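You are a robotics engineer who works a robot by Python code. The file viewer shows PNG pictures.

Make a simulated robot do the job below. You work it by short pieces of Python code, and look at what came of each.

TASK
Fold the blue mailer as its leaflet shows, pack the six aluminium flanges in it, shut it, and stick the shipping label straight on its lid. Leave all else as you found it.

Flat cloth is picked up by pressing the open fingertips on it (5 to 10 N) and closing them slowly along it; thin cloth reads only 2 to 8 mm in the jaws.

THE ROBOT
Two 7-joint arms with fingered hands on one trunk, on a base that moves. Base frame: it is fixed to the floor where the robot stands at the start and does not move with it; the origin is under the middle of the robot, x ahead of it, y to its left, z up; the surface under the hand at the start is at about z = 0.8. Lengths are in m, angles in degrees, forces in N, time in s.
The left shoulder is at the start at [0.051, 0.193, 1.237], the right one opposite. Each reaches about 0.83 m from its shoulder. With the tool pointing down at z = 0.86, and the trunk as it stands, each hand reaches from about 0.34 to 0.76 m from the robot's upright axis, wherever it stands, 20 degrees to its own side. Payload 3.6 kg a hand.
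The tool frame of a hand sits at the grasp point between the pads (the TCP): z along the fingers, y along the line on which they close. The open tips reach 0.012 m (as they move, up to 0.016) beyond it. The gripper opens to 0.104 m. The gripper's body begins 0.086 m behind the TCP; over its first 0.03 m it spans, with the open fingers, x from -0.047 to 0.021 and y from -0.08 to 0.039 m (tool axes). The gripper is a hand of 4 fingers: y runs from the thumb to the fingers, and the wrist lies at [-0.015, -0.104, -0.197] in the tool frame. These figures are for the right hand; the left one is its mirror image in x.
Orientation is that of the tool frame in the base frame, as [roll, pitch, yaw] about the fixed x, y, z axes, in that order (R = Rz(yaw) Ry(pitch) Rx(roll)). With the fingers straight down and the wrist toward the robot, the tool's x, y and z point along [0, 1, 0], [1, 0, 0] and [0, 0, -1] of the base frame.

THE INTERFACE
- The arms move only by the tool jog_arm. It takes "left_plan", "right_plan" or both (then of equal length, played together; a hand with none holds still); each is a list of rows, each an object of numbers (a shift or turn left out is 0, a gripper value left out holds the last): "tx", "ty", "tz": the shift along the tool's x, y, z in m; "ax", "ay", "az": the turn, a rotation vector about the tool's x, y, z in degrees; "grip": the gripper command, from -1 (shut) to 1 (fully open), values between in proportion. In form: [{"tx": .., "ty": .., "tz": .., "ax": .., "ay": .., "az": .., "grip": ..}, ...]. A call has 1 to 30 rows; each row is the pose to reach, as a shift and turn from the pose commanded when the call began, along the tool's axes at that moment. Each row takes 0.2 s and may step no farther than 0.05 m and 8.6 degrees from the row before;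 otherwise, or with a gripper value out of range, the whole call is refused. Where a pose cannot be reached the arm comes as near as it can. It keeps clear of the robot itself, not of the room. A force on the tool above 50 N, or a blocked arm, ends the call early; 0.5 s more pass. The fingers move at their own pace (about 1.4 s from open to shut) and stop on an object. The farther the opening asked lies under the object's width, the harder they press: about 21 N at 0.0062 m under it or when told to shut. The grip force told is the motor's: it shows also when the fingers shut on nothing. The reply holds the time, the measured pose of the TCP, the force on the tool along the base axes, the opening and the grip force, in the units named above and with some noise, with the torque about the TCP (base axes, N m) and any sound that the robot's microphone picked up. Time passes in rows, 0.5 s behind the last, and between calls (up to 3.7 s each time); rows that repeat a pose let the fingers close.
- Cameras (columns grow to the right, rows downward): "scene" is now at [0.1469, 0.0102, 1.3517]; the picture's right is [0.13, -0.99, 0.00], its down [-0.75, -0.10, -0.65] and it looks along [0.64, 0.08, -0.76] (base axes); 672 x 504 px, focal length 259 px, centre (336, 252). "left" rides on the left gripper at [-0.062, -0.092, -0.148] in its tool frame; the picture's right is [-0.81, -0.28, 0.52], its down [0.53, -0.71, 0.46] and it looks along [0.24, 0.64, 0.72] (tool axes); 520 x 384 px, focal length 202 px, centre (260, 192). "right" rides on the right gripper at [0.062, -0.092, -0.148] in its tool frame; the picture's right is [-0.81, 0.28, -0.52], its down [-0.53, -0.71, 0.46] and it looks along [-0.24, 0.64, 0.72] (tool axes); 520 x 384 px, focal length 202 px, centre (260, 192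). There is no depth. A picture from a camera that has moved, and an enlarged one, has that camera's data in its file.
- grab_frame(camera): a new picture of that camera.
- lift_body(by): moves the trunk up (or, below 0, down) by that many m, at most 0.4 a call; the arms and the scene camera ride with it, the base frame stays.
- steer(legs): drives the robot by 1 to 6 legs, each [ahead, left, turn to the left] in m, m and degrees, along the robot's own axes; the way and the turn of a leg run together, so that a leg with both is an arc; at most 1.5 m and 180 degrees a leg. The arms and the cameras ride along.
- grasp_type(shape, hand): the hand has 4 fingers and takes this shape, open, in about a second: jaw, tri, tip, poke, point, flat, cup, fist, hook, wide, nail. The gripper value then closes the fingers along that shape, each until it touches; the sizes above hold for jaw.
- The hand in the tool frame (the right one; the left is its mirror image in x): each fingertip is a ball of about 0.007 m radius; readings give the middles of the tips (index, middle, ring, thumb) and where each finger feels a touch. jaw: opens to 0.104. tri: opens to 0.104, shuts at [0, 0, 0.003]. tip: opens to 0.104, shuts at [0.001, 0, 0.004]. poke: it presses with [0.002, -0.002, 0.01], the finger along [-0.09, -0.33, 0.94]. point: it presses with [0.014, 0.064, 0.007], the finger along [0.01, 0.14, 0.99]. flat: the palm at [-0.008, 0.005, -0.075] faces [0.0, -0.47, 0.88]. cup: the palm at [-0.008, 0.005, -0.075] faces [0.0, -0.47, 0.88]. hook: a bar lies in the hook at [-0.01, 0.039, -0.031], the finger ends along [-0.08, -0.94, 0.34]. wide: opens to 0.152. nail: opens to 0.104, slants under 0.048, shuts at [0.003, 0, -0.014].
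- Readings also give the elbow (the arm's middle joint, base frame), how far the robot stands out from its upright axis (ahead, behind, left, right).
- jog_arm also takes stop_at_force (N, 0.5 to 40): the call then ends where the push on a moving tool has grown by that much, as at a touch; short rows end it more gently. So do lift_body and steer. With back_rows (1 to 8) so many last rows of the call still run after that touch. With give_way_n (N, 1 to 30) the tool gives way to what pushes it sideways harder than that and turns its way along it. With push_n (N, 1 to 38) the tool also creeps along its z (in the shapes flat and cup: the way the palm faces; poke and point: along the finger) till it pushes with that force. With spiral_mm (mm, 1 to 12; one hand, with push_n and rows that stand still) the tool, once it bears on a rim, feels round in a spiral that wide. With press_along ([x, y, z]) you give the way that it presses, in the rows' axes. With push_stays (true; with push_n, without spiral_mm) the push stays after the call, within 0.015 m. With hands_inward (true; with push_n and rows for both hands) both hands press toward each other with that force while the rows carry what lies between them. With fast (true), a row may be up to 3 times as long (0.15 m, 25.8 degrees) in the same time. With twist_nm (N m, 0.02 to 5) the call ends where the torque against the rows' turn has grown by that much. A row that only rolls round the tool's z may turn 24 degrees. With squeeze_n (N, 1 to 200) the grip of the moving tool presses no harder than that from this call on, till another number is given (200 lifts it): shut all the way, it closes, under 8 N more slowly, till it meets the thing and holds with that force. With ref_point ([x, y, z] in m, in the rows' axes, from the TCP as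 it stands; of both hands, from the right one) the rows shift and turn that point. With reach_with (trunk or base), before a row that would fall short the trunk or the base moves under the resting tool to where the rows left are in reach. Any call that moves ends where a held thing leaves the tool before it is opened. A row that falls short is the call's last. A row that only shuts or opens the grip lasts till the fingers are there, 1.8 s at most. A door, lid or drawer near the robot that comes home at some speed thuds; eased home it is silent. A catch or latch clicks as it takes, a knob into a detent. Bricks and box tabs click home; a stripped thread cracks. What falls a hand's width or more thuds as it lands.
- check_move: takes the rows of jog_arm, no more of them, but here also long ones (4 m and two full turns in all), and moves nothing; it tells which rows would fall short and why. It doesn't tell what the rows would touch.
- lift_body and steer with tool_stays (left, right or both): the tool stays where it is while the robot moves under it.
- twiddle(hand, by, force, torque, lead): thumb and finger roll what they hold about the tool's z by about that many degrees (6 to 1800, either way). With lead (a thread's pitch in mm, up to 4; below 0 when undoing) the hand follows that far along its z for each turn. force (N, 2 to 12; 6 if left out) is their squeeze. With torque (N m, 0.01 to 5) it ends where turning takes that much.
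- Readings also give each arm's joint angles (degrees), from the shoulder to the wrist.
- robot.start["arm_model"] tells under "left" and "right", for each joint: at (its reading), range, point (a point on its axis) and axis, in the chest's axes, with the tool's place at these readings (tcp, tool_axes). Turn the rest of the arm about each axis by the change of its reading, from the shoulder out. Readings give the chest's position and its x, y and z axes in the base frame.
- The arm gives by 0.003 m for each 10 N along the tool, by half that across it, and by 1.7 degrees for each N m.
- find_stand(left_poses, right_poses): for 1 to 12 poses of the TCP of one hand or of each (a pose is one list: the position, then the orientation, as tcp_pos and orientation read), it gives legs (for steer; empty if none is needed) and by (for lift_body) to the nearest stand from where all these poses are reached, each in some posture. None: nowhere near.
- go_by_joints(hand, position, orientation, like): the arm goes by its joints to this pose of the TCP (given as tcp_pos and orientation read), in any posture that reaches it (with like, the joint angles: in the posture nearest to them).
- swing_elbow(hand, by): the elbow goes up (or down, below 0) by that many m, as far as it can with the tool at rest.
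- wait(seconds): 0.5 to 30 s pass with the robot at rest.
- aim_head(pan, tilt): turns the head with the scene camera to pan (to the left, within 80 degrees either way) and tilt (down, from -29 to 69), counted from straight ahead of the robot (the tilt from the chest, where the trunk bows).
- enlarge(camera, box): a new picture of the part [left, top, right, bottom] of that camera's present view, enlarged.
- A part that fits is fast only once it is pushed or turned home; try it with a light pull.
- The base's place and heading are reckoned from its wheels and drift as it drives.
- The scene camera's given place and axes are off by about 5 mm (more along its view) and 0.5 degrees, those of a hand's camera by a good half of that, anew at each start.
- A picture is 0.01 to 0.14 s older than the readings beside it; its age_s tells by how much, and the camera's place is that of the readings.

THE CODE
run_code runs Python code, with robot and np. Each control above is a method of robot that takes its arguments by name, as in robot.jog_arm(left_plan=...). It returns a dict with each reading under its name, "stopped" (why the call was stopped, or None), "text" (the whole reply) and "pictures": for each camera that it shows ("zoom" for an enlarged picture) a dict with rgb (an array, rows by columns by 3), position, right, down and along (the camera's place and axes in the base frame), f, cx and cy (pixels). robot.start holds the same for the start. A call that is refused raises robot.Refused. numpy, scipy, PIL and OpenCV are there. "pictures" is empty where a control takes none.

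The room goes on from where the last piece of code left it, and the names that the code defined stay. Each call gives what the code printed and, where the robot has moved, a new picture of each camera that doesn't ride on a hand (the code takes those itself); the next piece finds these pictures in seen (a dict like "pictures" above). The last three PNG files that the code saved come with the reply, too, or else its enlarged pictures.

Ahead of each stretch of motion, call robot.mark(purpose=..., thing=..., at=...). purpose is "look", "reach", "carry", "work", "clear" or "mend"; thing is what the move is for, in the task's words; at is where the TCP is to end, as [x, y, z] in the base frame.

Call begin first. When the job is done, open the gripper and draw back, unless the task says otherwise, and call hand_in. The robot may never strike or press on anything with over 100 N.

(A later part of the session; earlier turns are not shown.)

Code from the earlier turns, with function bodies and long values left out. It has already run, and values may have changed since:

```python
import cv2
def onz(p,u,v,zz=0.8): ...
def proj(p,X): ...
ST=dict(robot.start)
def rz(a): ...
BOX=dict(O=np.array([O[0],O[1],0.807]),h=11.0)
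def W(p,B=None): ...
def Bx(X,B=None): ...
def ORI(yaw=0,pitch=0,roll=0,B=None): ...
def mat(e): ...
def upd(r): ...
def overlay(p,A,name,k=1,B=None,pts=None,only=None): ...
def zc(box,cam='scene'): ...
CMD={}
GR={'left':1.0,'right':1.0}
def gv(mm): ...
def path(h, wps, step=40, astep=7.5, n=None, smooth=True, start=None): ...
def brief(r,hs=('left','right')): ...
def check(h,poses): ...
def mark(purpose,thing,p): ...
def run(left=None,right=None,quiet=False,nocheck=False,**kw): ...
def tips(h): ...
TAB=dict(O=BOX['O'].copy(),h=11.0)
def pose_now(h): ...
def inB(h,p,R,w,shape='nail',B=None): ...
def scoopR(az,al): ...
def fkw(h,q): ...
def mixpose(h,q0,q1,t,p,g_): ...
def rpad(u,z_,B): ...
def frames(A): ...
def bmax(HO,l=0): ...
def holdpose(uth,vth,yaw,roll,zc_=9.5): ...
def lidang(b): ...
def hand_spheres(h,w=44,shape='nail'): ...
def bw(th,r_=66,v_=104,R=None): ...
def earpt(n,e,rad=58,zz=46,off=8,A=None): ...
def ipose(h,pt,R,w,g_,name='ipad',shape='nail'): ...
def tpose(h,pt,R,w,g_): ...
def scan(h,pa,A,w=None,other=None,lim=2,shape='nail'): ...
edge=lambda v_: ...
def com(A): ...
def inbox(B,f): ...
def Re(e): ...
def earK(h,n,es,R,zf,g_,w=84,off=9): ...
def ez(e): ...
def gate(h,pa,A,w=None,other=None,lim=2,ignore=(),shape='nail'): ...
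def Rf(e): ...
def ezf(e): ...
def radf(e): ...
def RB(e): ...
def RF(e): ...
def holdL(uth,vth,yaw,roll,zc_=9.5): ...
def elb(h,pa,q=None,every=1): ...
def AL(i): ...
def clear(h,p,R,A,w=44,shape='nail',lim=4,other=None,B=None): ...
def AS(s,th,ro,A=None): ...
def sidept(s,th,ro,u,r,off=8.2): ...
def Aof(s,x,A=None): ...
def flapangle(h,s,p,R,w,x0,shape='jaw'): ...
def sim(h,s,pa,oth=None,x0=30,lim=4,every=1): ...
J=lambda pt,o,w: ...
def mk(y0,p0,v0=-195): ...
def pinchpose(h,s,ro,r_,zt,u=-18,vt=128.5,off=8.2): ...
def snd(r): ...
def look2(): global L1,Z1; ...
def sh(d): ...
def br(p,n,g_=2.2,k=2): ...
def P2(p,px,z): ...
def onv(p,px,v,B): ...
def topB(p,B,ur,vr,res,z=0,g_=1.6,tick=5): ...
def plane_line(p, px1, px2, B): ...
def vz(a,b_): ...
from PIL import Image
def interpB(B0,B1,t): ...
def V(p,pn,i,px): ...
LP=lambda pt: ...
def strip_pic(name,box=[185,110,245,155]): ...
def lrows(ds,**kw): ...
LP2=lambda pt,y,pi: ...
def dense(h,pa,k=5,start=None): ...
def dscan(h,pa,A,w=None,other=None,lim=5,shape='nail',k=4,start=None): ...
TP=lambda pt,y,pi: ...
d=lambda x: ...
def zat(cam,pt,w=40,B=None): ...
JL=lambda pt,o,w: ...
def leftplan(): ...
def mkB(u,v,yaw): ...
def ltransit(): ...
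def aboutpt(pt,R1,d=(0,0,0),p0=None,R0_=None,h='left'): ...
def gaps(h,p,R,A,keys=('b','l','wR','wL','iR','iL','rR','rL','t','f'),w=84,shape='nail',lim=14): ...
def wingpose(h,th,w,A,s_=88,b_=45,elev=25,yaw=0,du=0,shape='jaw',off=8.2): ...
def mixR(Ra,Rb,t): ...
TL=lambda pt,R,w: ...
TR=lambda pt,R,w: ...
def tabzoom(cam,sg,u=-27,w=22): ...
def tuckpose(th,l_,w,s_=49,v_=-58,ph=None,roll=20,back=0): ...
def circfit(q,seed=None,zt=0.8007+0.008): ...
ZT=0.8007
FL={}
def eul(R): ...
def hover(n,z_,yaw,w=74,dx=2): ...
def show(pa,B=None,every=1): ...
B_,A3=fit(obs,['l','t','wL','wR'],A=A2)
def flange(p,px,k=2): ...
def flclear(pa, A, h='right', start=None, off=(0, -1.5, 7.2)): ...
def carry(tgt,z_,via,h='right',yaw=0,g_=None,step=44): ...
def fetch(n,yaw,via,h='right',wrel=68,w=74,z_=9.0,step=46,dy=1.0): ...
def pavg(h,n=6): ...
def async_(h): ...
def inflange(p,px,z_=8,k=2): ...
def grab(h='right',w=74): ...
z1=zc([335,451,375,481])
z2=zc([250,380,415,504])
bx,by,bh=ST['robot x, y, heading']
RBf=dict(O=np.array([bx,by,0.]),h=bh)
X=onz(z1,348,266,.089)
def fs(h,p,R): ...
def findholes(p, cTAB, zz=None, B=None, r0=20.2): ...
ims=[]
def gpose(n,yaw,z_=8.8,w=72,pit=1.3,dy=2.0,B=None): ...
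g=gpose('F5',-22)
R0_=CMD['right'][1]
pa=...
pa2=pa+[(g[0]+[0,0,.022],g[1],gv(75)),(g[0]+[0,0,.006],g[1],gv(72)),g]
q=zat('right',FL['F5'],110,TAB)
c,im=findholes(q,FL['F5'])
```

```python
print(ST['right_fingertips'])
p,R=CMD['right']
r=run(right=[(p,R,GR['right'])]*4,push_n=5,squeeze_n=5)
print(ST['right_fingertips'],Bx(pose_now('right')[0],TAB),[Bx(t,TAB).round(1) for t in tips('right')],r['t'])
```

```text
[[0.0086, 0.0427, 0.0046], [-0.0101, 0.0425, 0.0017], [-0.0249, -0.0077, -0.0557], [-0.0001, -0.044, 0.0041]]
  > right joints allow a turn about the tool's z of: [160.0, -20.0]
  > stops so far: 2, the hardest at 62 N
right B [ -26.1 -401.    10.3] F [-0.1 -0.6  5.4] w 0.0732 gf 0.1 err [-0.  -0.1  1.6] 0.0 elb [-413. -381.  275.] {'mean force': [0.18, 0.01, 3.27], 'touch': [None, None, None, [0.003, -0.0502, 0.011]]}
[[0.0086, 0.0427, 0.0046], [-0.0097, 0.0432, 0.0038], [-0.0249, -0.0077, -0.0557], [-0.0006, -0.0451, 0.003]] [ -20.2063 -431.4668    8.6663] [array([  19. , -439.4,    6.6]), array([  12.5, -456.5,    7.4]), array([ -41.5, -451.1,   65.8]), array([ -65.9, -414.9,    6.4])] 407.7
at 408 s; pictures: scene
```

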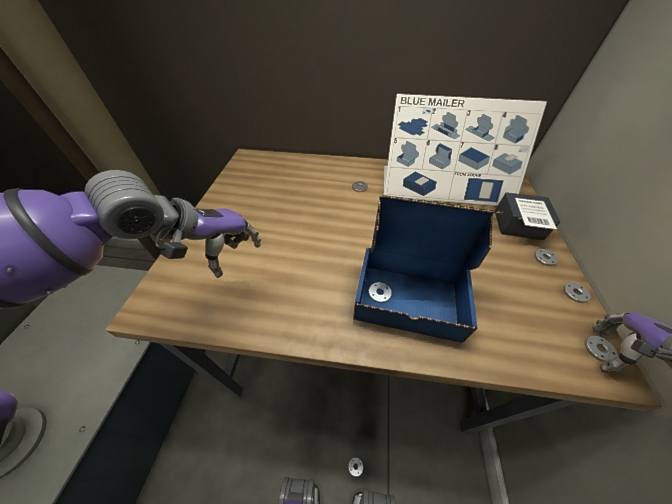

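```python
p,R=CMD['right'];R1=ORI(-22,-0.2,0,TAB);p1=p+[0,0,-.0009]
r=run(right=[(p1,R1,GR['right'])]*2+[(p1,R1,-1)],push_n=4,squeeze_n=4)
print(ST['right_fingertips'],Bx(pose_now('right')[0],TAB),[Bx(t,TAB).round(1) for t in tips('right')],r['t'])
HB=[205,185,315,295]
qa=zc(HB,'right');overlay(qa,None,'r.png',2)
```

```text
> right joints allow a turn about the tool's z of: [160.0, -20.0]
  > stops so far: 2, the hardest at 62 N
right B [ -26.6 -400.6    9.9] F [0.3 0.3 3.7] w 0.06 gf 0.2 err [0.  0.  1.1] 0.0 elb [-413. -382.  274.] {'mean force': [0.23, -0.39, 3.7], 'touch': [[0.0136, 0.04, 0.0119], [-0.0132, 0.0357, 0.0124], None, [0.0042, -0.0404, 0.0113]]}
[[0.0092, 0.0379, 0.0044], [-0.0089, 0.0372, 0.0031], [-0.0249, -0.0077, -0.0557], [0.0, -0.0371, 0.0028]] [ -21.8583 -432.2327    7.8025] [array([  14.2, -436.5,    5.5]), array([   6.8, -453. ,    6.8]), array([ -40.8, -451.2,   65.6]), array([ -58.8, -417. ,    7.1])] 408.8
at 409 s; pictures: scene, r.png
```

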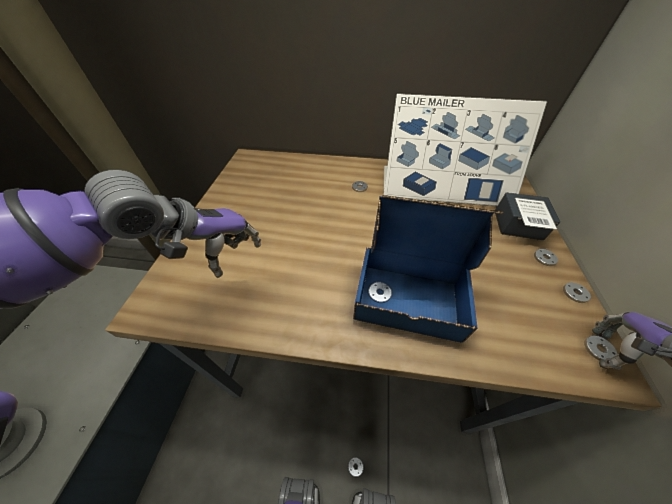

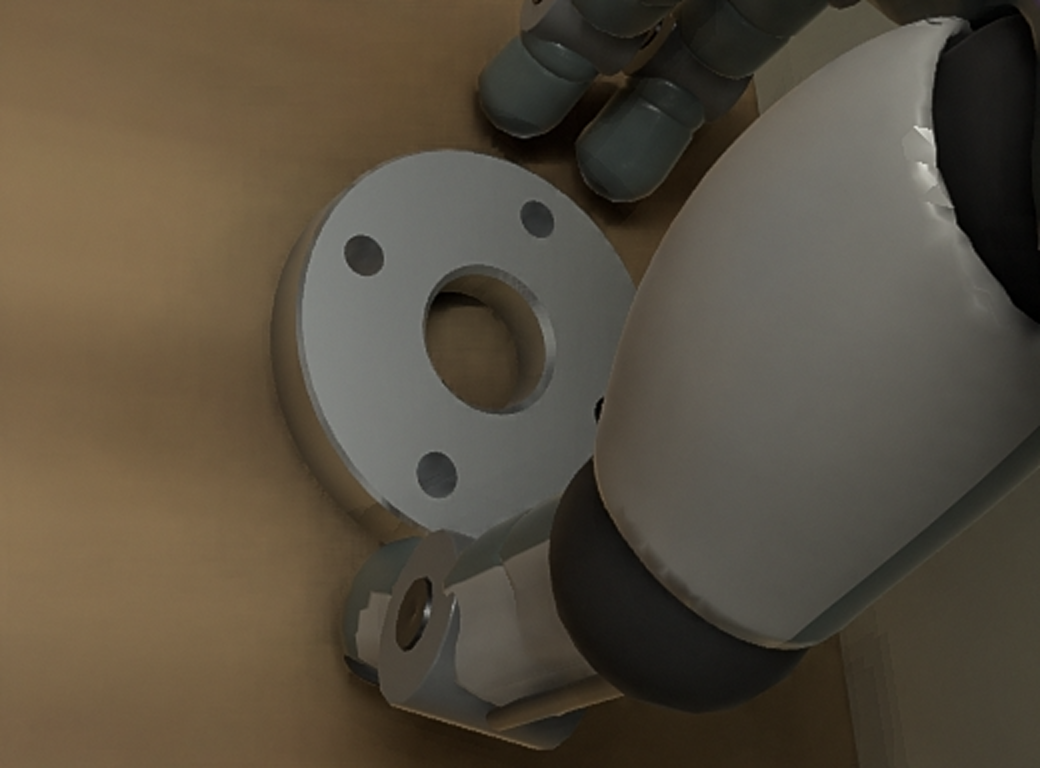

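```python
p,R=CMD['right']
r=run(right=[(p,R,-1)]*6,push_n=4,squeeze_n=4)
print(ST['right_fingertips'],Bx(pose_now('right')[0],TAB),[Bx(t,TAB).round(1) for t in tips('right')],r['t'])
qa=zc(HB,'right');overlay(qa,None,'r.png',2)
```

```text
> right joints allow a turn about the tool's z of: [160.0, -20.0]
  > stops so far: 2, the hardest at 62 N
right B [ -27.3 -400.3    8.5] F [-0.1  0.1  3.5] w 0.048 gf 4.2 err [-0.  0.  1.] 0.0 elb [-413. -382.  274.] {'mean force': [0.77, 0.15, 4.02], 'touch': [[0.0107, 0.0287, 0.008], [-0.0071, 0.0256, 0.0043], None, [0.0012, -0.0297, 0.0064]]}
[[0.0092, 0.0305, 0.0037], [-0.0087, 0.0304, 0.003], [-0.0248, -0.0068, -0.0609], [-0.0008, -0.0333, 0.0033]] [ -21.6616 -432.0579    7.871 ] [array([   6.6, -433.4,    4.8]), array([  -0.1, -449.9,    5.5]), array([ -40.7, -451.2,   69.3]), array([ -56.3, -418.9,    5.2])] 410.4
at 410 s; pictures: scene, r.png
```

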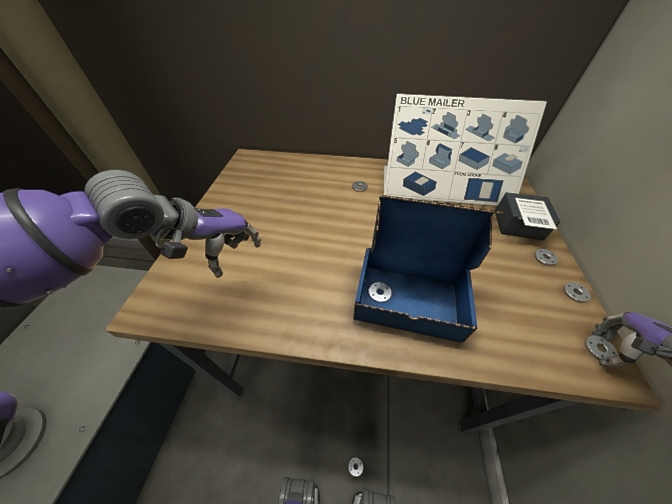

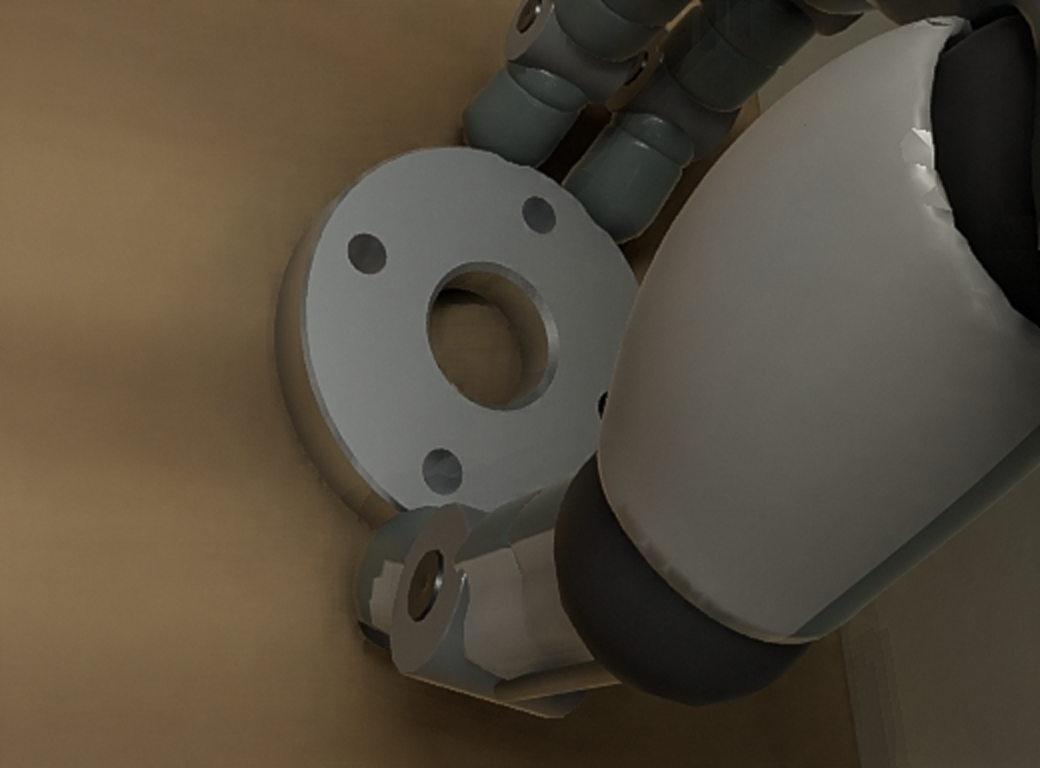

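```python
def holes(q,guess):
    gr=q['rgb'].astype(float).mean(2);out=[]
    for x,y in guess:
        x/=2;y/=2
        for _ in range(3):
            xi,yi=int(round(x)),int(round(y));w_=gr[yi-18:yi+19,xi-18:xi+19];yy,xx=np.mgrid[-18:19,-18:19]
            bg=np.median(w_[(np.hypot(xx,yy)>14)&(np.hypot(xx,yy)<18)]);m=np.clip((bg-w_)/bg-.08,0,.1)*(np.hypot(xx,yy)<14)
            x,y=xi+(m*xx).sum()/max(m.sum(),1e-9),yi+(m*yy).sum()/max(m.sum(),1e-9)
        out.append((x*2,y*2))
    return np.array(out)
H0=holes(qa,[(367,253),(539,214),(442,471)]);print(H0.round(1).tolist())
async_('right');p,R=CMD['right']
mark('carry','aluminium flange',W((7,68,19)))
r=run(right=[(p+[0,0,.005],R,-1),(p+[0,0,.013],R,-1)]);print(ST['right_fingertips'],r['t'])
qb=zc(HB,'right');H1=holes(qb,H0);print((H1-H0).round(1).tolist())
r=upd(robot.wait(seconds=2.5));brief(r,['right']);print(ST['right_fingertips'],r['t'])
qc=zc(HB,'right');H2=holes(qc,H1);print((H2-H1).round(1).tolist())
overlay(qb,None,'l.png',2);overlay(qc,None,'r.png',2)
```

```text
[[366.1, 252.9], [538.2, 214.3], [441.6, 471.0]]
  > right joints allow a turn about the tool's z of: [160.0, -20.0]
  > stops so far: 2, the hardest at 62 N
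right B [ -27.  -401.3   18.9] F [0.2 0.1 0.1] w 0.048 gf 4.2 err [-3.3  0.3 -0.9] 0.2 elb [-411. -383.  280.] {'touch': [[0.0076, 0.0253, 0.0039], [-0.0061, 0.0248, 0.0037], None, [0.0003, -0.0262, 0.0028]]}
[[0.0092, 0.0305, 0.0037], [-0.0087, 0.0304, 0.003], [-0.025, -0.0061, -0.0626], [-0.0008, -0.0333, 0.0033]] 411.2
[[0.5, 0.9], [0.5, 0.1], [1.6, 0.2]]
  > stops so far: 2, the hardest at 62 N
right B [ -27.1 -401.5   18.7] F [ 1.2 -0.3 -0.1] w 0.048 gf 4.3 err [-3.3  0.1 -1.1] 0.2 elb [-411. -383.  280.] {'mean force': [0.01, 0.07, -0.32], 'touch': [[0.0071, 0.0251, 0.0039], [-0.0063, 0.0252, 0.0032], None, [0.0001, -0.0268, 0.0027]]}
[[0.0092, 0.0305, 0.0037], [-0.0087, 0.0304, 0.003], [-0.025, -0.0061, -0.0626], [-0.0008, -0.0333, 0.0033]] 413.7
[[-0.0, 0.0], [0.0, 0.0], [-0.1, -0.0]]
at 414 s; pictures: scene, l.png, r.png
```

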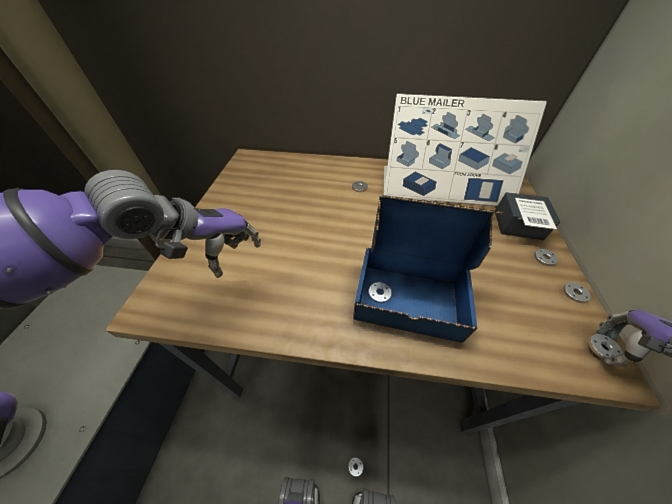

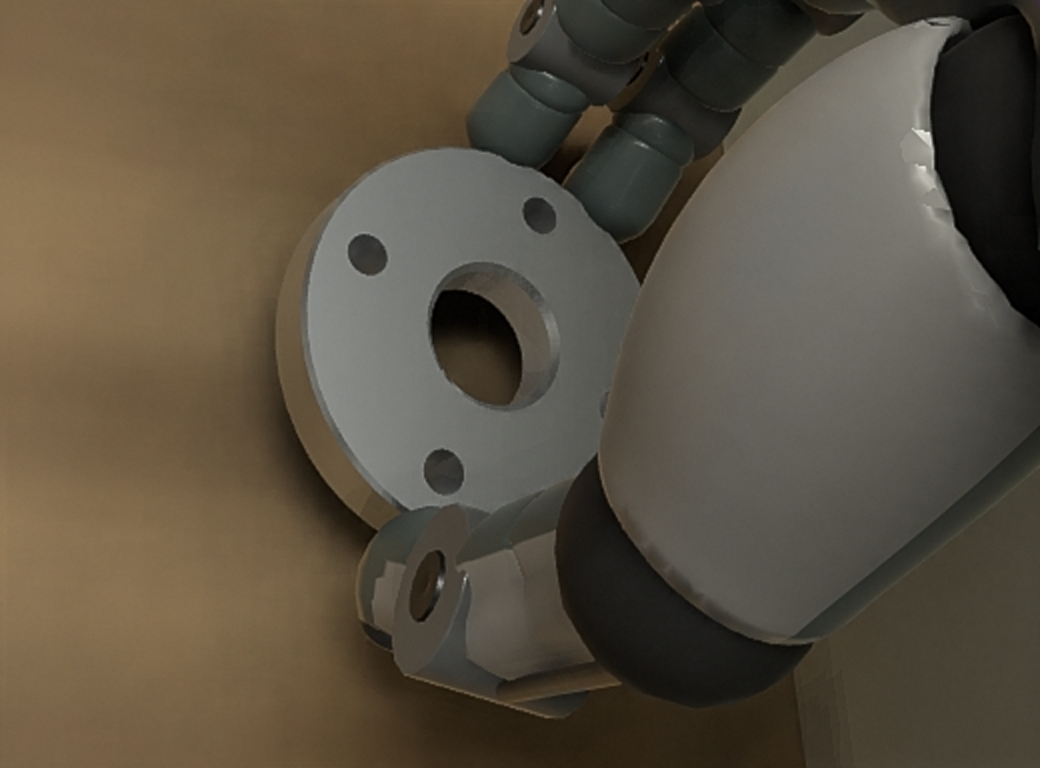

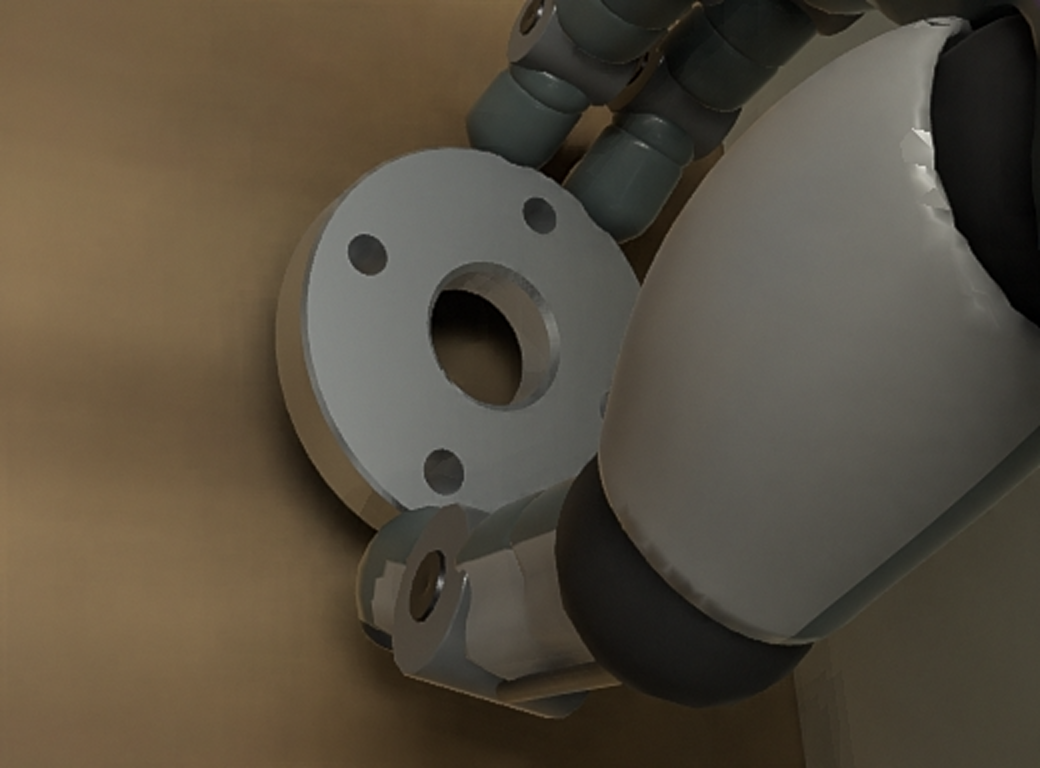

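```python
def carry2(tgt,z_,via,h='right',yaw=0,step=38,lift=()):
    p,R=CMD[h];R1=ORI(yaw,-0.2);g_=GR[h]
    up=[(p+[0,0,d/1000],R,g_) for d in lift]
    wp=[(W(v_[:3]),mixR(R,R1,v_[3]),g_) for v_ in via]+[(W((tgt[0]-3,tgt[1],z_+46)),R1,g_)]
    pa=path(h,wp,start=up[-1] if up else None,step=step)
    if not up: pa=[(p+(pa[0][0]-p)*.4,mixR(R,pa[0][1],.4),g_)]+pa
    return up+pa+[(W((tgt[0],tgt[1],z_+20)),R1,g_),(W((tgt[0],tgt[1],z_+6)),R1,g_),(W((tgt[0],tgt[1],z_+.6)),R1,g_)]
async_('right');print(Bx(CMD['right'][0]),Bx(ST['right_tcp_pos']))
q=zat('scene',(5,68,8),60);c,im=findholes(q,(5,68),BOX['O'][2]+.008,BOX);print(c);Image.fromarray(im).save('z.png')
pa=carry2((c[0]+1,c[1]),18.8,[(-36,-290,42,.35),(-52,-185,88,.75),(-58,-130,103,.9),(-54,-40,104,1),(-18,46,98,1)])
show(pa,every=2);ck=check('right',pa);print(ck);res=dscan('right',pa,A3,w=52,shape='jaw',lim=14);flclear(pa,A3);elb('right',pa,every=3)
```

```text
[ -24.6934 -401.2448   19.9461] [ -27.0516 -401.4612   18.7   ]
[ 4.75 68.25  5.7 ]
0 [ -26. -387.   22.] z [-0.  0. -1.] y [ 0.96 -0.27 -0.  ] w 0
2 [ -32. -328.   32.] z [-0.  0. -1.] y [ 0.98 -0.22 -0.  ] w 0
4 [ -40. -259.   54.] z [-0.  0. -1.] y [ 0.99 -0.15 -0.  ] w 0
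6 [ -51. -193.   85.] z [-0.  0. -1.] y [ 1.   -0.08 -0.  ] w 0
8 [ -58. -123.  103.] z [-0.  0. -1.] y [ 1.   -0.03 -0.  ] w 0
10 [-55. -49. 104.] z [-0.  0. -1.] y [ 1. -0. -0.] w 0
12 [-31.  24. 101.] z [-0.  0. -1.] y [ 1.  0. -0.] w 0
14 [ 3. 68. 65.] z [-0.  0. -1.] y [ 1. -0. -0.] w 0
16 [ 6. 68. 25.] z [-0.  0. -1.] y [ 1. -0. -0.] w 0
17 [ 6. 68. 19.] z [-0.  0. -1.] y [ 1. -0. -0.] w 0
every row is in reach
right 18 rows {'midpad/table': (12, 17.0), 'tpad/table': (12, 17.0), 'ipad/table': (11, 17.0), 'ringpad/ROOM': (-3, -0.75), 'palm/ROOM': (-6, -0.75), 'cuff/ROOM': (11, -0.75), 'ring/ROOM': (-10, -0.75), 'wrist/ROOM': (11, -0.75), 'mid/ROOM': (6, -0.75), 'midpad/ROOM': (12, -0.75), 'palm/wL': (10, 14.0), 'ring/l': (13, 15.25), 'ring/b': (13, 15.25), 'ipad/base': (8, 17.0), 'midpad/base': (9, 17.0), 'tpad/base': (9, 17.0), 'ringpad/base': (13, 17.0)}
flange {'sR': (np.float64(11.6), 8.0), 'rR': (np.float64(11.3), 8.25), 'iR': (np.float64(11.3), 8.25), 'iL': (np.float64(14.7), 17.25), 'base': (np.float64(8.1), 17.75)}
[-407. -380.  280.] [-125. -394.  220.] 0.0 [  0.  60.   9.  98.  41. -48.  32.]
[-408. -372.  267.] [-127. -309.  239.] 0.0 [  2.  57.   5. 114.  32. -58.  41.]
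[-386. -355.  241.] [-134. -219.  283.] 0.0 [ 11.  53.  -3. 130.  27. -75.  44.]
[-329. -294.  187.] [-130. -118.  301.] 0.0 [ 27.  39. -20. 135.  16. -92.  45.]
[-261. -205.  161.] [-93. -13. 299.] 0.0 [  40.   21.  -37.  125.    3. -100.   46.]
[-249. -169.  156.] [-52.  28. 237.] 0.0 [ 42.  15. -42. 107.  -2. -88.  48.]
at 414 s; pictures: scene, z.png
```

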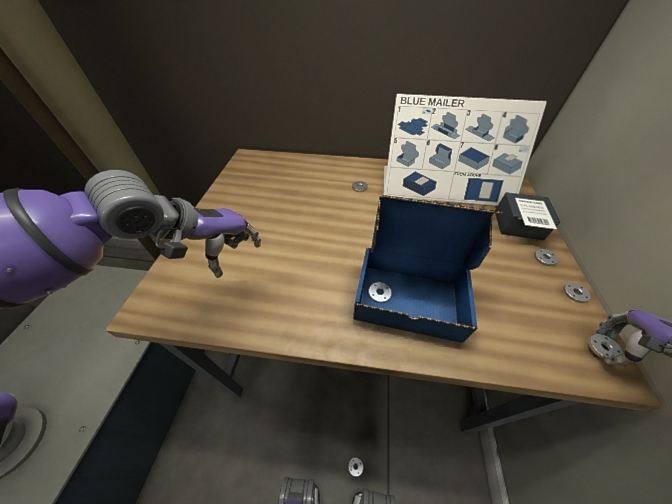

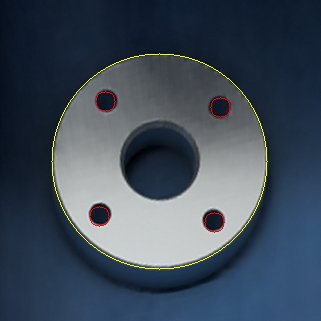

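```python
def async_(h):
    p,R=pose_now(h);p=(p+np.array(ST[h+'_tcp_pos']))/2;R=mixR(R,mat(ST[h+'_orientation']),.5);F_=np.array(ST[h+'_contact_force'])
    if np.linalg.norm(F_)>1.5: p=p-0.00015*F_-0.00015*(F_@R[:,2])*R[:,2]
    CMD[h]=[p,R]
async_('right')
pa=carry2((c[0]+1,c[1]),18.8,[(-36,-300,48,.35),(-52,-195,99,.75),(-58,-130,109,.9),(-54,-40,108,1),(-18,46,100,1)])
flclear(pa,A3);dscan('right',pa,A3,w=52,shape='jaw',lim=10)
mark('carry','aluminium flange',pa[-1][0])
r=run(right=pa);snd(r);print(ST['right_fingertips'],Bx(pose_now('right')[0]))
qd=zc(HB,'right');print((holes(qd,H2)-H2).round(1).tolist());overlay(qd,None,'r.png',2)
```

```text
flange {'iL': (np.float64(14.7), 17.25), 'base': (np.float64(8.1), 17.75)}
right 18 rows {'ring/ROOM': (-10, -0.75), 'ringpad/ROOM': (-3, -0.75), 'palm/ROOM': (-6, -0.75), 'mid/ROOM': (6, -0.75), 'ipad/base': (8, 17.0), 'midpad/base': (9, 17.0), 'tpad/base': (9, 17.0)}
  > right joints allow a turn about the tool's z of: [80.0, -210.0]
  > stops so far: 2, the hardest at 62 N
right B [ 8.1 68.1 18.7] F [-0.5 -0.4  4.3] w 0.048 gf 4.2 err [ 2.4 -0.1 -0.7] 0.3 elb [-272. -170.  158.] {'touch': [[0.0079, 0.0244, 0.0038], [-0.0071, 0.0247, 0.003], None, [-0.0001, -0.0271, 0.0029]]}
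SOUND: []
[[0.0092, 0.0305, 0.0037], [-0.0094, 0.029, 0.0025], [-0.025, -0.0061, -0.0626], [-0.0008, -0.0333, 0.0033]] [ 8.8611 68.4397 20.0339]
[[4.4, -2.1], [9.3, -8.0], [6.5, -0.1]]
at 418 s; pictures: scene, r.png
```

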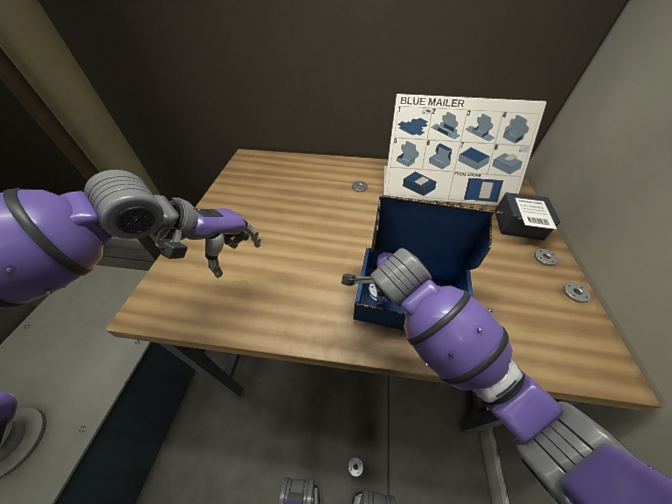

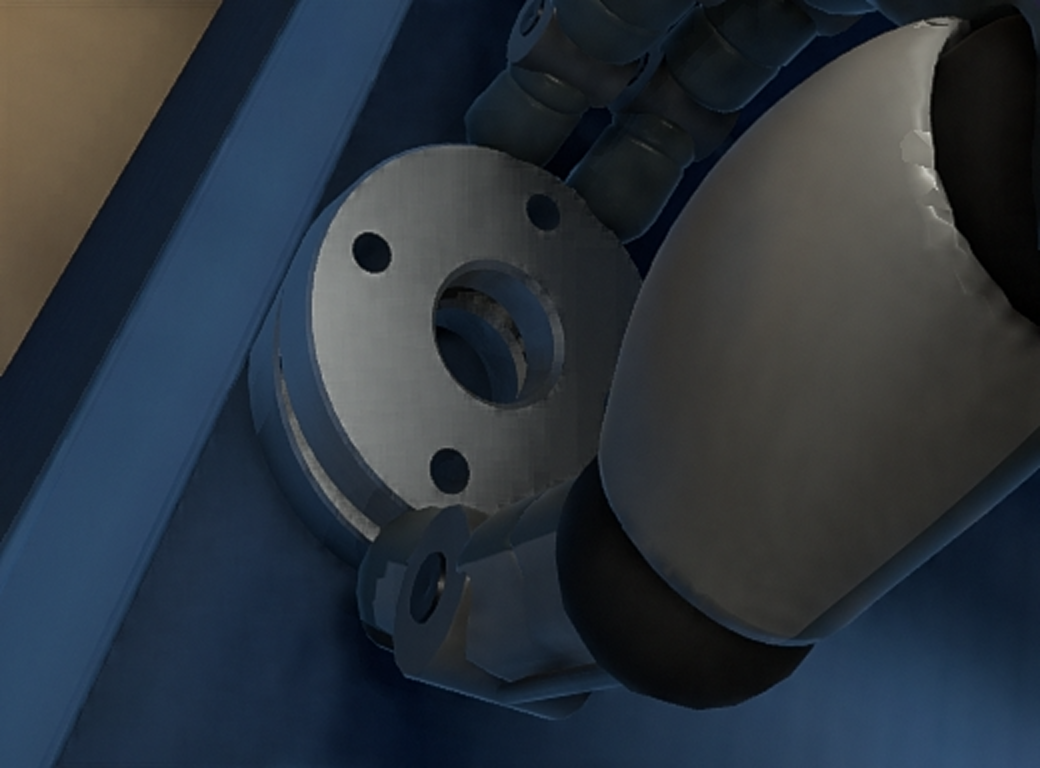

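```python
def gpose(n,yaw,z_=8.8,w=68,pit=-0.2,dy=1.5,B=None):
    B=B or TAB;R=ORI(yaw,pit,0,B);return (W((FL[n][0],FL[n][1],z_),B)+R[:,1]*dy/1000,R,gv(w))
for yaw in(0,-10,-20,-30):
    N,C,Rr=inB('right',*gpose('F4',yaw)[:2],70,'jaw',TAB);d=C[:,1]+521-Rr;print(yaw,{str(n):int(d[N==n].min()) for n in set(N[d<40])})
def fetch2(g,via,h='right',wrel=66,step=46):
    p,R=CMD[h];R1=g[1];w=(g[2]+1)*52
    up=[(p,R,gv(wrel)),(p+[0,0,.012],R,gv(wrel))]
    wp=[(W(v_[:3]),mixR(R,R1,v_[3]),gv(wrel)) for v_ in via]+[(g[0]+[0,0,.046],R1,gv(w+2))]
    return up+path(h,wp,start=up[-1],step=step)+[(g[0]+[0,0,.021],R1,gv(w+1)),(g[0]+[0,0,.006],R1,gv(w)),g]
async_('right');g=gpose('F4',-16,w=70);print(Bx(g[0]))
pa=fetch2(g,[(0,60,72,0),(-30,20,104,0),(-62,-60,106,0),(-58,-150,104,.1),(-10,-250,90,.5),(80,-350,70,.9)])
ck=check('right',pa);print(ck);res=dscan('right',pa,A3,shape='jaw',lim=12);elb('right',pa,every=3);elb('right',pa[-1:])
```

```text
0 {'wrist': 6, 'palm': 33, 'cuff': 23}
-10 {'ringpad': 34, 'cuff': 33, 'palm': 30, 'ring': 31, 'wrist': 24}
-20 {'ring': 23, 'ringpad': 28, 'palm': 28}
-30 {'ringpad': 23, 'palm': 27, 'ring': 17, 'mid': 32, 'midpad': 38}
[ 117.0099 -400.9857    8.7948]
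every row is in reach
right 18 rows {'midpad/base': (8, -0.75), 'tpad/base': (8, -0.75), 'ipad/base': (7, -0.75), 'midpad/table': (1, 17.0), 'tpad/table': (1, 17.0), 'ipad/table': (0, 17.0), 'ring/b': (8, 0.0), 'iprox/b': (9, 0.0), 'imid/b': (10, 0.0), 'mid/b': (9, 0.0), 'ring/l': (8, 1.0), 'iprox/l': (10, 1.0), 'mid/l': (10, 1.0), 'imid/l': (11, 1.0), 'palm/wL': (12, 1.0), 'ring/ROOM': (-24, 14.0), 'wrist/ROOM': (-16, 14.0), 'ringpad/ROOM': (-21, 14.0), 'palm/ROOM': (-22, 14.0), 'cuff/ROOM': (-11, 14.0), 'mid/ROOM': (-8, 14.0), 'midpad/ROOM': (-4, 14.0), 'idist/ROOM': (10, 14.0), 'imid/ROOM': (10, 14.0), 'iprox/ROOM': (9, 14.0), 'ringpad/table': (5, 17.0), 'tdist/table': (11, 17.0)}
[-245. -179.  160.] [-50.  28. 215.] 0.0 [ 44.  17. -45. 103.  -1. -84.  52.]
[-246. -213.  171.] [-87.  -8. 299.] 0.0 [ 44.  23. -40. 123.   5. -99.  50.]
[-335. -319.  207.] [-137. -131.  303.] 0.0 [ 26.  45. -21. 137.  19. -89.  48.]
[-375. -374.  267.] [-111. -256.  291.] 0.0 [ 13.  58.  -2. 123.  34. -69.  41.]
[-322. -360.  257.] [ -33. -359.  272.] 0.0 [ 30.  54.  -5.  92.  42. -62.  22.]
[-256. -331.  252.] [  15. -431.  227.] 0.0 [ 48.  47.  -9.  59.  45. -52.  -0.]
[-254. -349.  278.] [  15. -431.  206.] 0.0 [ 53.  53. -31.  55.  57. -42.   6.]
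at 418 s; pictures: scene
```

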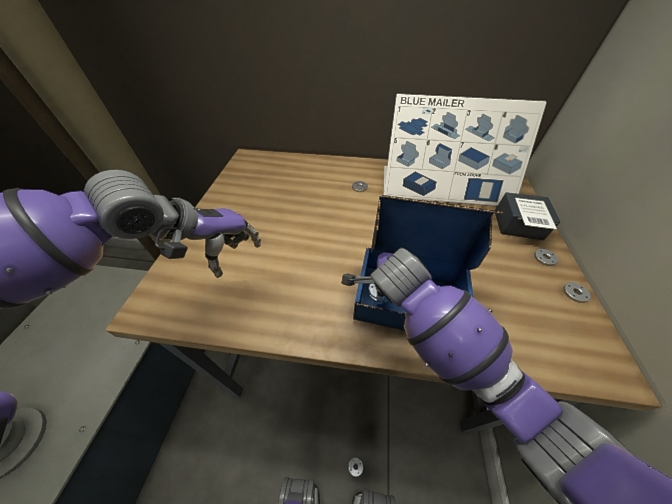

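```python
mark('reach','aluminium flange',g[0])
r=run(right=pa,squeeze_n=4);snd(r);print(ST['stands out']);async_('right');print(Bx(CMD['right'][0],TAB),Bx(g[0],TAB),[Bx(t,TAB).round(1) for t in tips('right')])
q=zc(HB,'right');overlay(q,None,'r.png',2)
c,im=findholes(q,FL['F4']);print(c)
z1=zc([330,185,510,360]);overlay(z1,A3,'z.png',2)
```

```text
> right joints allow a turn about the tool's z of: [80.0, -30.0]
  > stops so far: 2, the hardest at 62 N
right B [ 115.2 -402.     9.7] F [ 0.7  0.7 -0.3] w 0.0711 gf 0.1 err [-1.8 -1.   0.9] 0.3 elb [-266. -324.  258.] {}
SOUND: []
[0.615, 0.26, 0.555, 0.585]
[ 116.7236 -445.3102   10.0627] [ 118.5411 -444.9126    8.7948] [array([ 159.7, -448.4,    5.6]), array([ 155.7, -465.6,    7.3]), array([ 103.1, -468. ,   64.5]), array([  75.7, -433.9,    6.9])]
[ 115.3492 -442.9992    5.7   ]
at 423 s; pictures: scene, r.png, z.png
```

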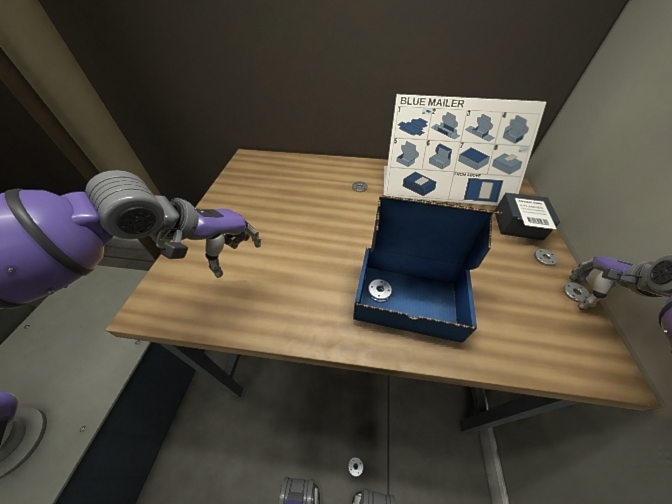

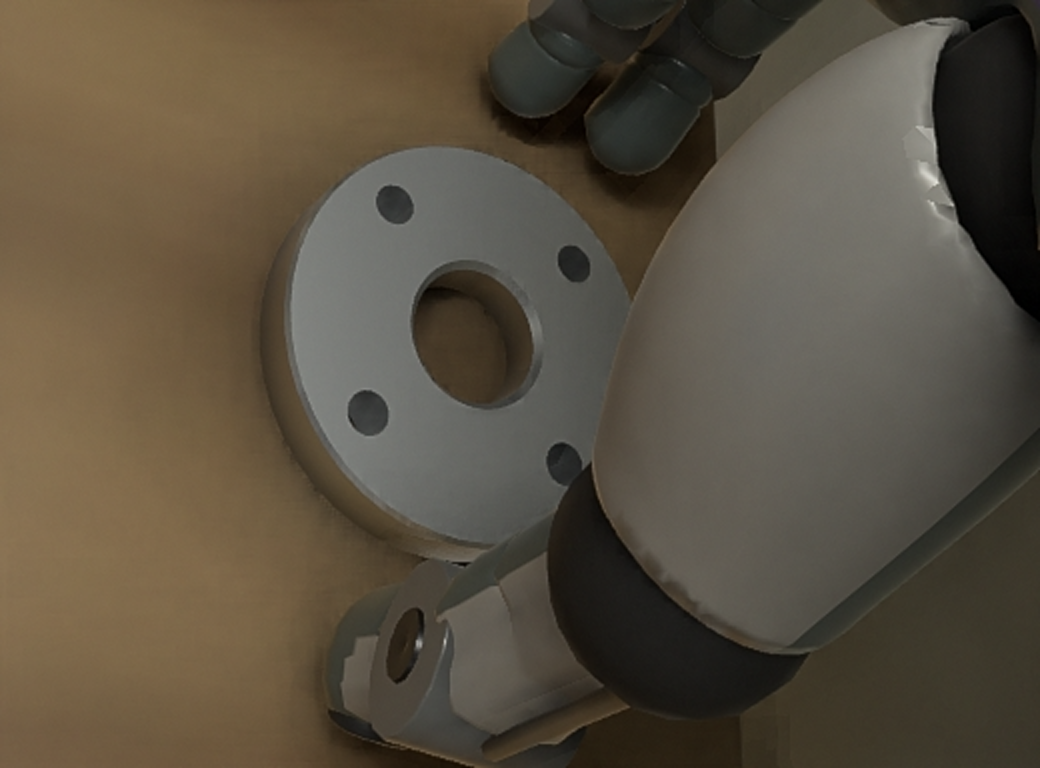

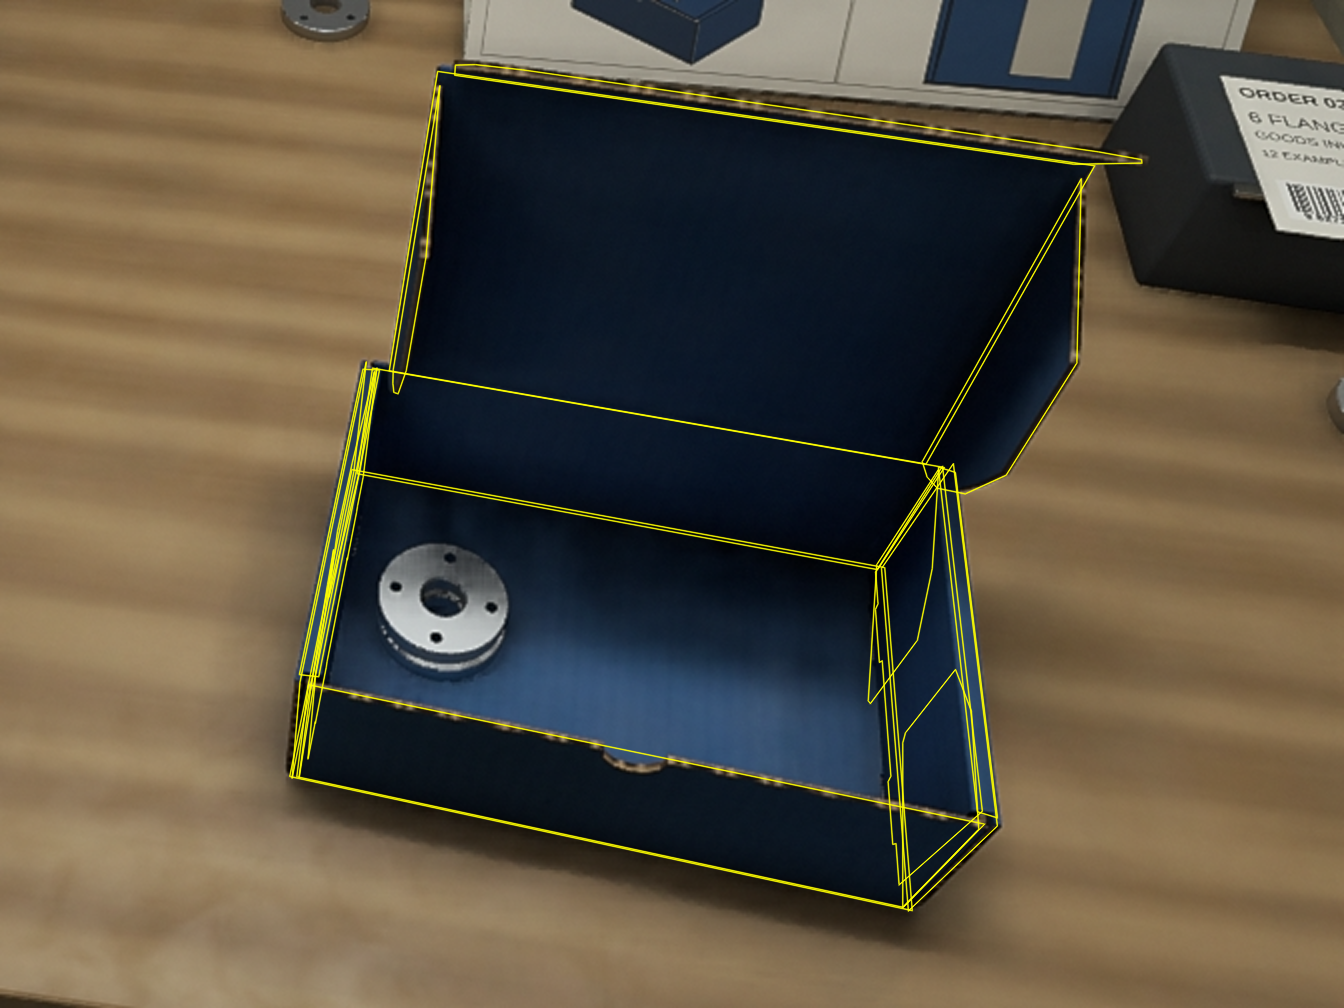

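```python
def grab(h='right',dx=0,dy=0,n=7):
    async_(h);p,R=CMD[h];p=p+R@np.array([dx,dy,0])/1000
    r=run(**{h:[(p,R,GR[h])]*3+[(p,R,-1)]*n},push_n=4,squeeze_n=4);async_(h)
    print(ST[h+'_fingertips'],Bx(CMD[h][0],TAB),r['t'])
    return r
r=grab(dx=1.2,n=8)
qa=zc(HB,'right');overlay(qa,None,'r.png',2)
```

```text
> right joints allow a turn about the tool's z of: [80.0, -30.0]
  > stops so far: 2, the hardest at 62 N
right B [ 116.7 -400.3    7.8] F [ 0.1 -0.9  3.5] w 0.0471 gf 3.8 err [ 0.  -0.1  1. ] 0.0 elb [-266. -321.  260.] {'mean force': [0.33, -0.01, 3.78], 'touch': [[0.01, 0.0275, 0.0081], [-0.0061, 0.0246, 0.0044], None, [0.0011, -0.0297, 0.0057]]}
[[0.0093, 0.0301, 0.0038], [-0.0089, 0.0294, 0.0037], [-0.0253, -0.0061, -0.0599], [-0.0003, -0.0326, 0.0033]] [ 118.6932 -444.138     7.031 ] 426.2
at 426 s; pictures: scene, r.png
```

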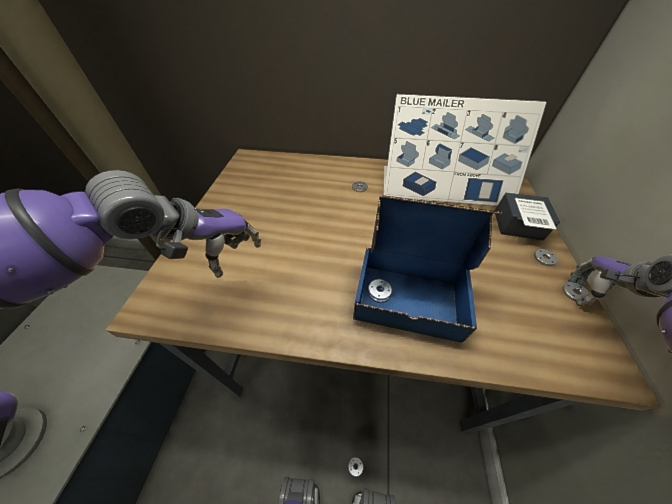

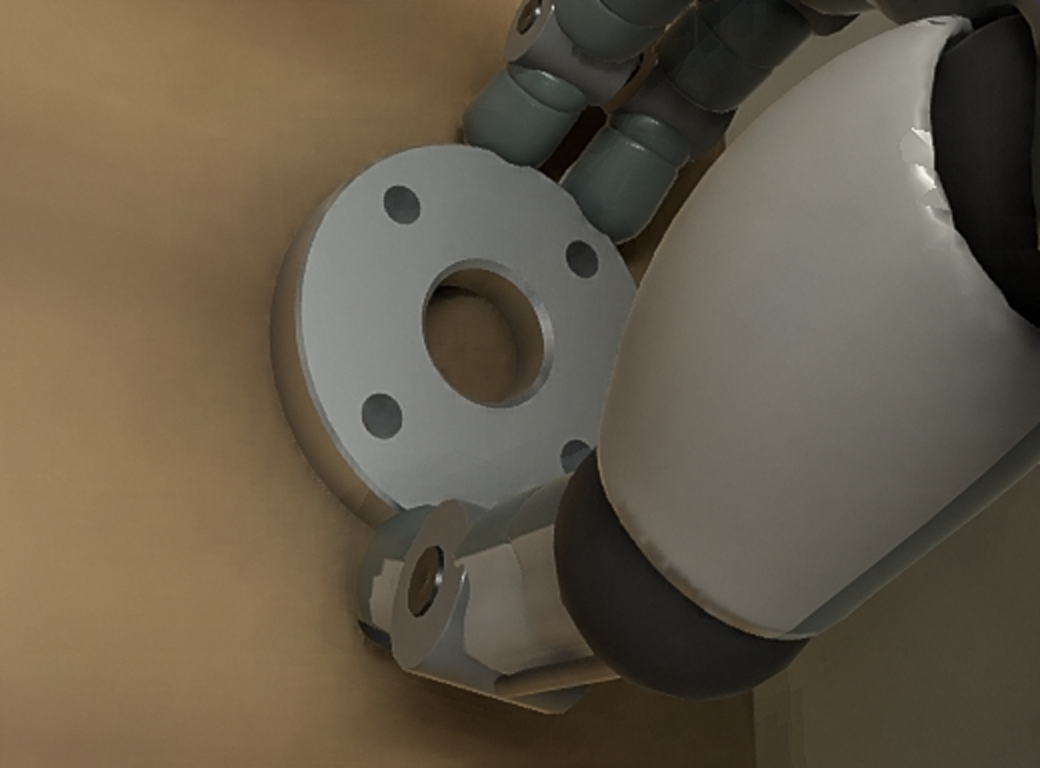

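```python
H0=holes(qa,[(402,204),(582,258),(382,416)])
pa=carry2((3,-44),11.2,[(50,-345,28,.25),(-20,-275,42,.55),(-54,-195,99,.85),(-60,-135,109,1),(-52,-75,106,1),(-28,-48,90,1)],lift=(5,13))
show(pa);ck=check('right',pa);print(ck);flclear(pa,A3);dscan('right',pa,A3,w=52,shape='jaw',lim=12)
```

```text
0 [ 117. -400.   12.] z [ 0. -0. -1.] y [ 0.98 -0.19  0.  ] w 0
1 [ 117. -400.   20.] z [ 0. -0. -1.] y [ 0.98 -0.19  0.  ] w 0
2 [  89. -378.   23.] z [-0. -0. -1.] y [ 0.99 -0.17  0.  ] w 0
3 [  62. -356.   26.] z [-0. -0. -1.] y [ 0.99 -0.15 -0.  ] w 0
4 [  36. -332.   30.] z [-0. -0. -1.] y [ 0.99 -0.13 -0.  ] w 0
5 [   8. -308.   34.] z [-0. -0. -1.] y [ 0.99 -0.11 -0.  ] w 0
6 [ -15. -282.   40.] z [-0. -0. -1.] y [ 1.   -0.09 -0.  ] w 0
7 [ -31. -257.   53.] z [-0. -0. -1.] y [ 1.   -0.07 -0.  ] w 0
8 [ -44. -230.   76.] z [-0. -0. -1.] y [ 1.   -0.05 -0.  ] w 0
9 [ -53. -202.   97.] z [-0. -0. -1.] y [ 1.   -0.03 -0.  ] w 0
10 [ -59. -169.  105.] z [-0. -0. -1.] y [ 1.   -0.02 -0.  ] w 0
11 [ -60. -133.  109.] z [-0.  0. -1.] y [ 1. -0. -0.] w 0
12 [-55. -97. 108.] z [-0.  0. -1.] y [ 1. -0. -0.] w 0
13 [-47. -65. 103.] z [-0.  0. -1.] y [ 1. -0. -0.] w 0
14 [-23. -47.  85.] z [-0.  0. -1.] y [ 1. -0. -0.] w 0
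15 [ -0. -44.  57.] z [-0.  0. -1.] y [ 1. -0. -0.] w 0
16 [  3. -44.  31.] z [-0.  0. -1.] y [ 1. -0. -0.] w 0
17 [  3. -44.  17.] z [-0.  0. -1.] y [ 1. -0. -0.] w 0
18 [  3. -44.  12.] z [-0.  0. -1.] y [ 1. -0. -0.] w 0
every row is in reach
flange {'base': (np.float64(0.5), 18.75)}
right 19 rows {'tpad/table': (0, -0.75), 'ipad/table': (0, -0.75), 'tdist/table': (10, -0.75), 'ringpad/table': (5, -0.75), 'midpad/table': (1, -0.75), 'imid/ROOM': (12, -0.75), 'ringpad/ROOM': (-17, -0.75), 'palm/ROOM': (-21, -0.75), 'cuff/ROOM': (-10, -0.75), 'iprox/ROOM': (11, -0.75), 'ring/ROOM': (-23, -0.75), 'wrist/ROOM': (-14, -0.75), 'mid/ROOM': (-6, -0.75), 'midpad/ROOM': (-1, -0.75), 'ring/wR': (8, 12.75), 'midpad/base': (2, 18.0), 'tpad/base': (2, 18.0), 'ipad/base': (1, 18.0), 'ringpad/base': (6, 18.0), 'tdist/base': (11, 18.0)}
at 426 s; pictures: scene
```

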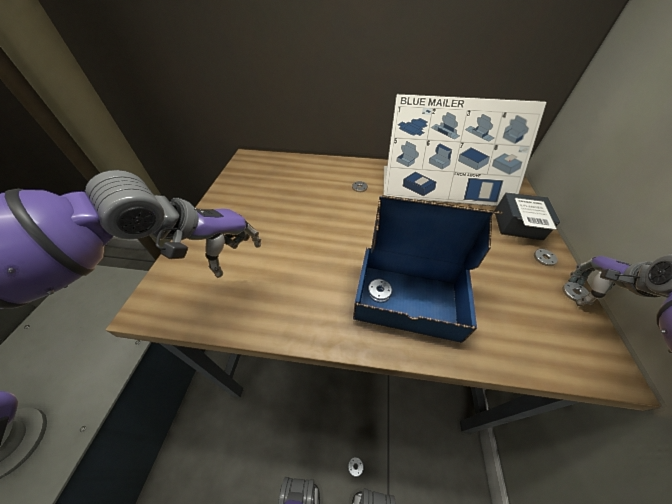

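```python
pa=carry2((3,-44),11.2,[(50,-345,28,.25),(-20,-275,42,.55),(-54,-195,99,.85),(-62,-135,109,1),(-58,-72,106,1),(-30,-45,90,1)],lift=(5,13))
flclear(pa,A3);dscan('right',pa[8:],A3,w=52,shape='jaw',lim=12,start=pa[7])
mark('carry','aluminium flange',pa[-1][0])
r=run(right=pa[:6]);qb=zc(HB,'right');d=holes(qb,H0)-H0;print(d.round(1).tolist())
if np.abs(d).max()<4 and not r['stopped']:
    r=run(right=pa[6:]);snd(r);print(Bx(pose_now('right')[0]))
qd=zc(HB,'right');overlay(qd,None,'r.png',2)
```

```text
flange {'f': (np.float64(13.6), 14.0), 'base': (np.float64(0.5), 18.75)}
right 11 rows {'tpad/f': (10, 5.75), 'midpad/base': (2, 10.0), 'tpad/base': (2, 10.0), 'ipad/base': (1, 10.0), 'ringpad/base': (6, 10.0), 'midpad/table': (4, 10.0), 'tpad/table': (4, 10.0), 'ipad/table': (3, 10.0), 'ringpad/table': (8, 10.0), 'tdist/base': (11, 10.0)}
  > right joints allow a turn about the tool's z of: [200.0, -170.0]
  > stops so far: 2, the hardest at 62 N
right B [   4.2 -307.8   34.8] F [ 0.4 -0.1 -0.8] w 0.0473 gf 4.0 err [-2.7 -1.5  0.4] 0.4 elb [-378. -377.  269.] {'touch': [[0.0084, 0.0256, 0.0037], [-0.0057, 0.024, 0.0037], None, [0.0016, -0.0271, 0.0041]]}
[[-2.6, -1.0], [-1.1, -0.6], [-4.8, -1.7]]
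at 428 s; pictures: scene, r.png
```

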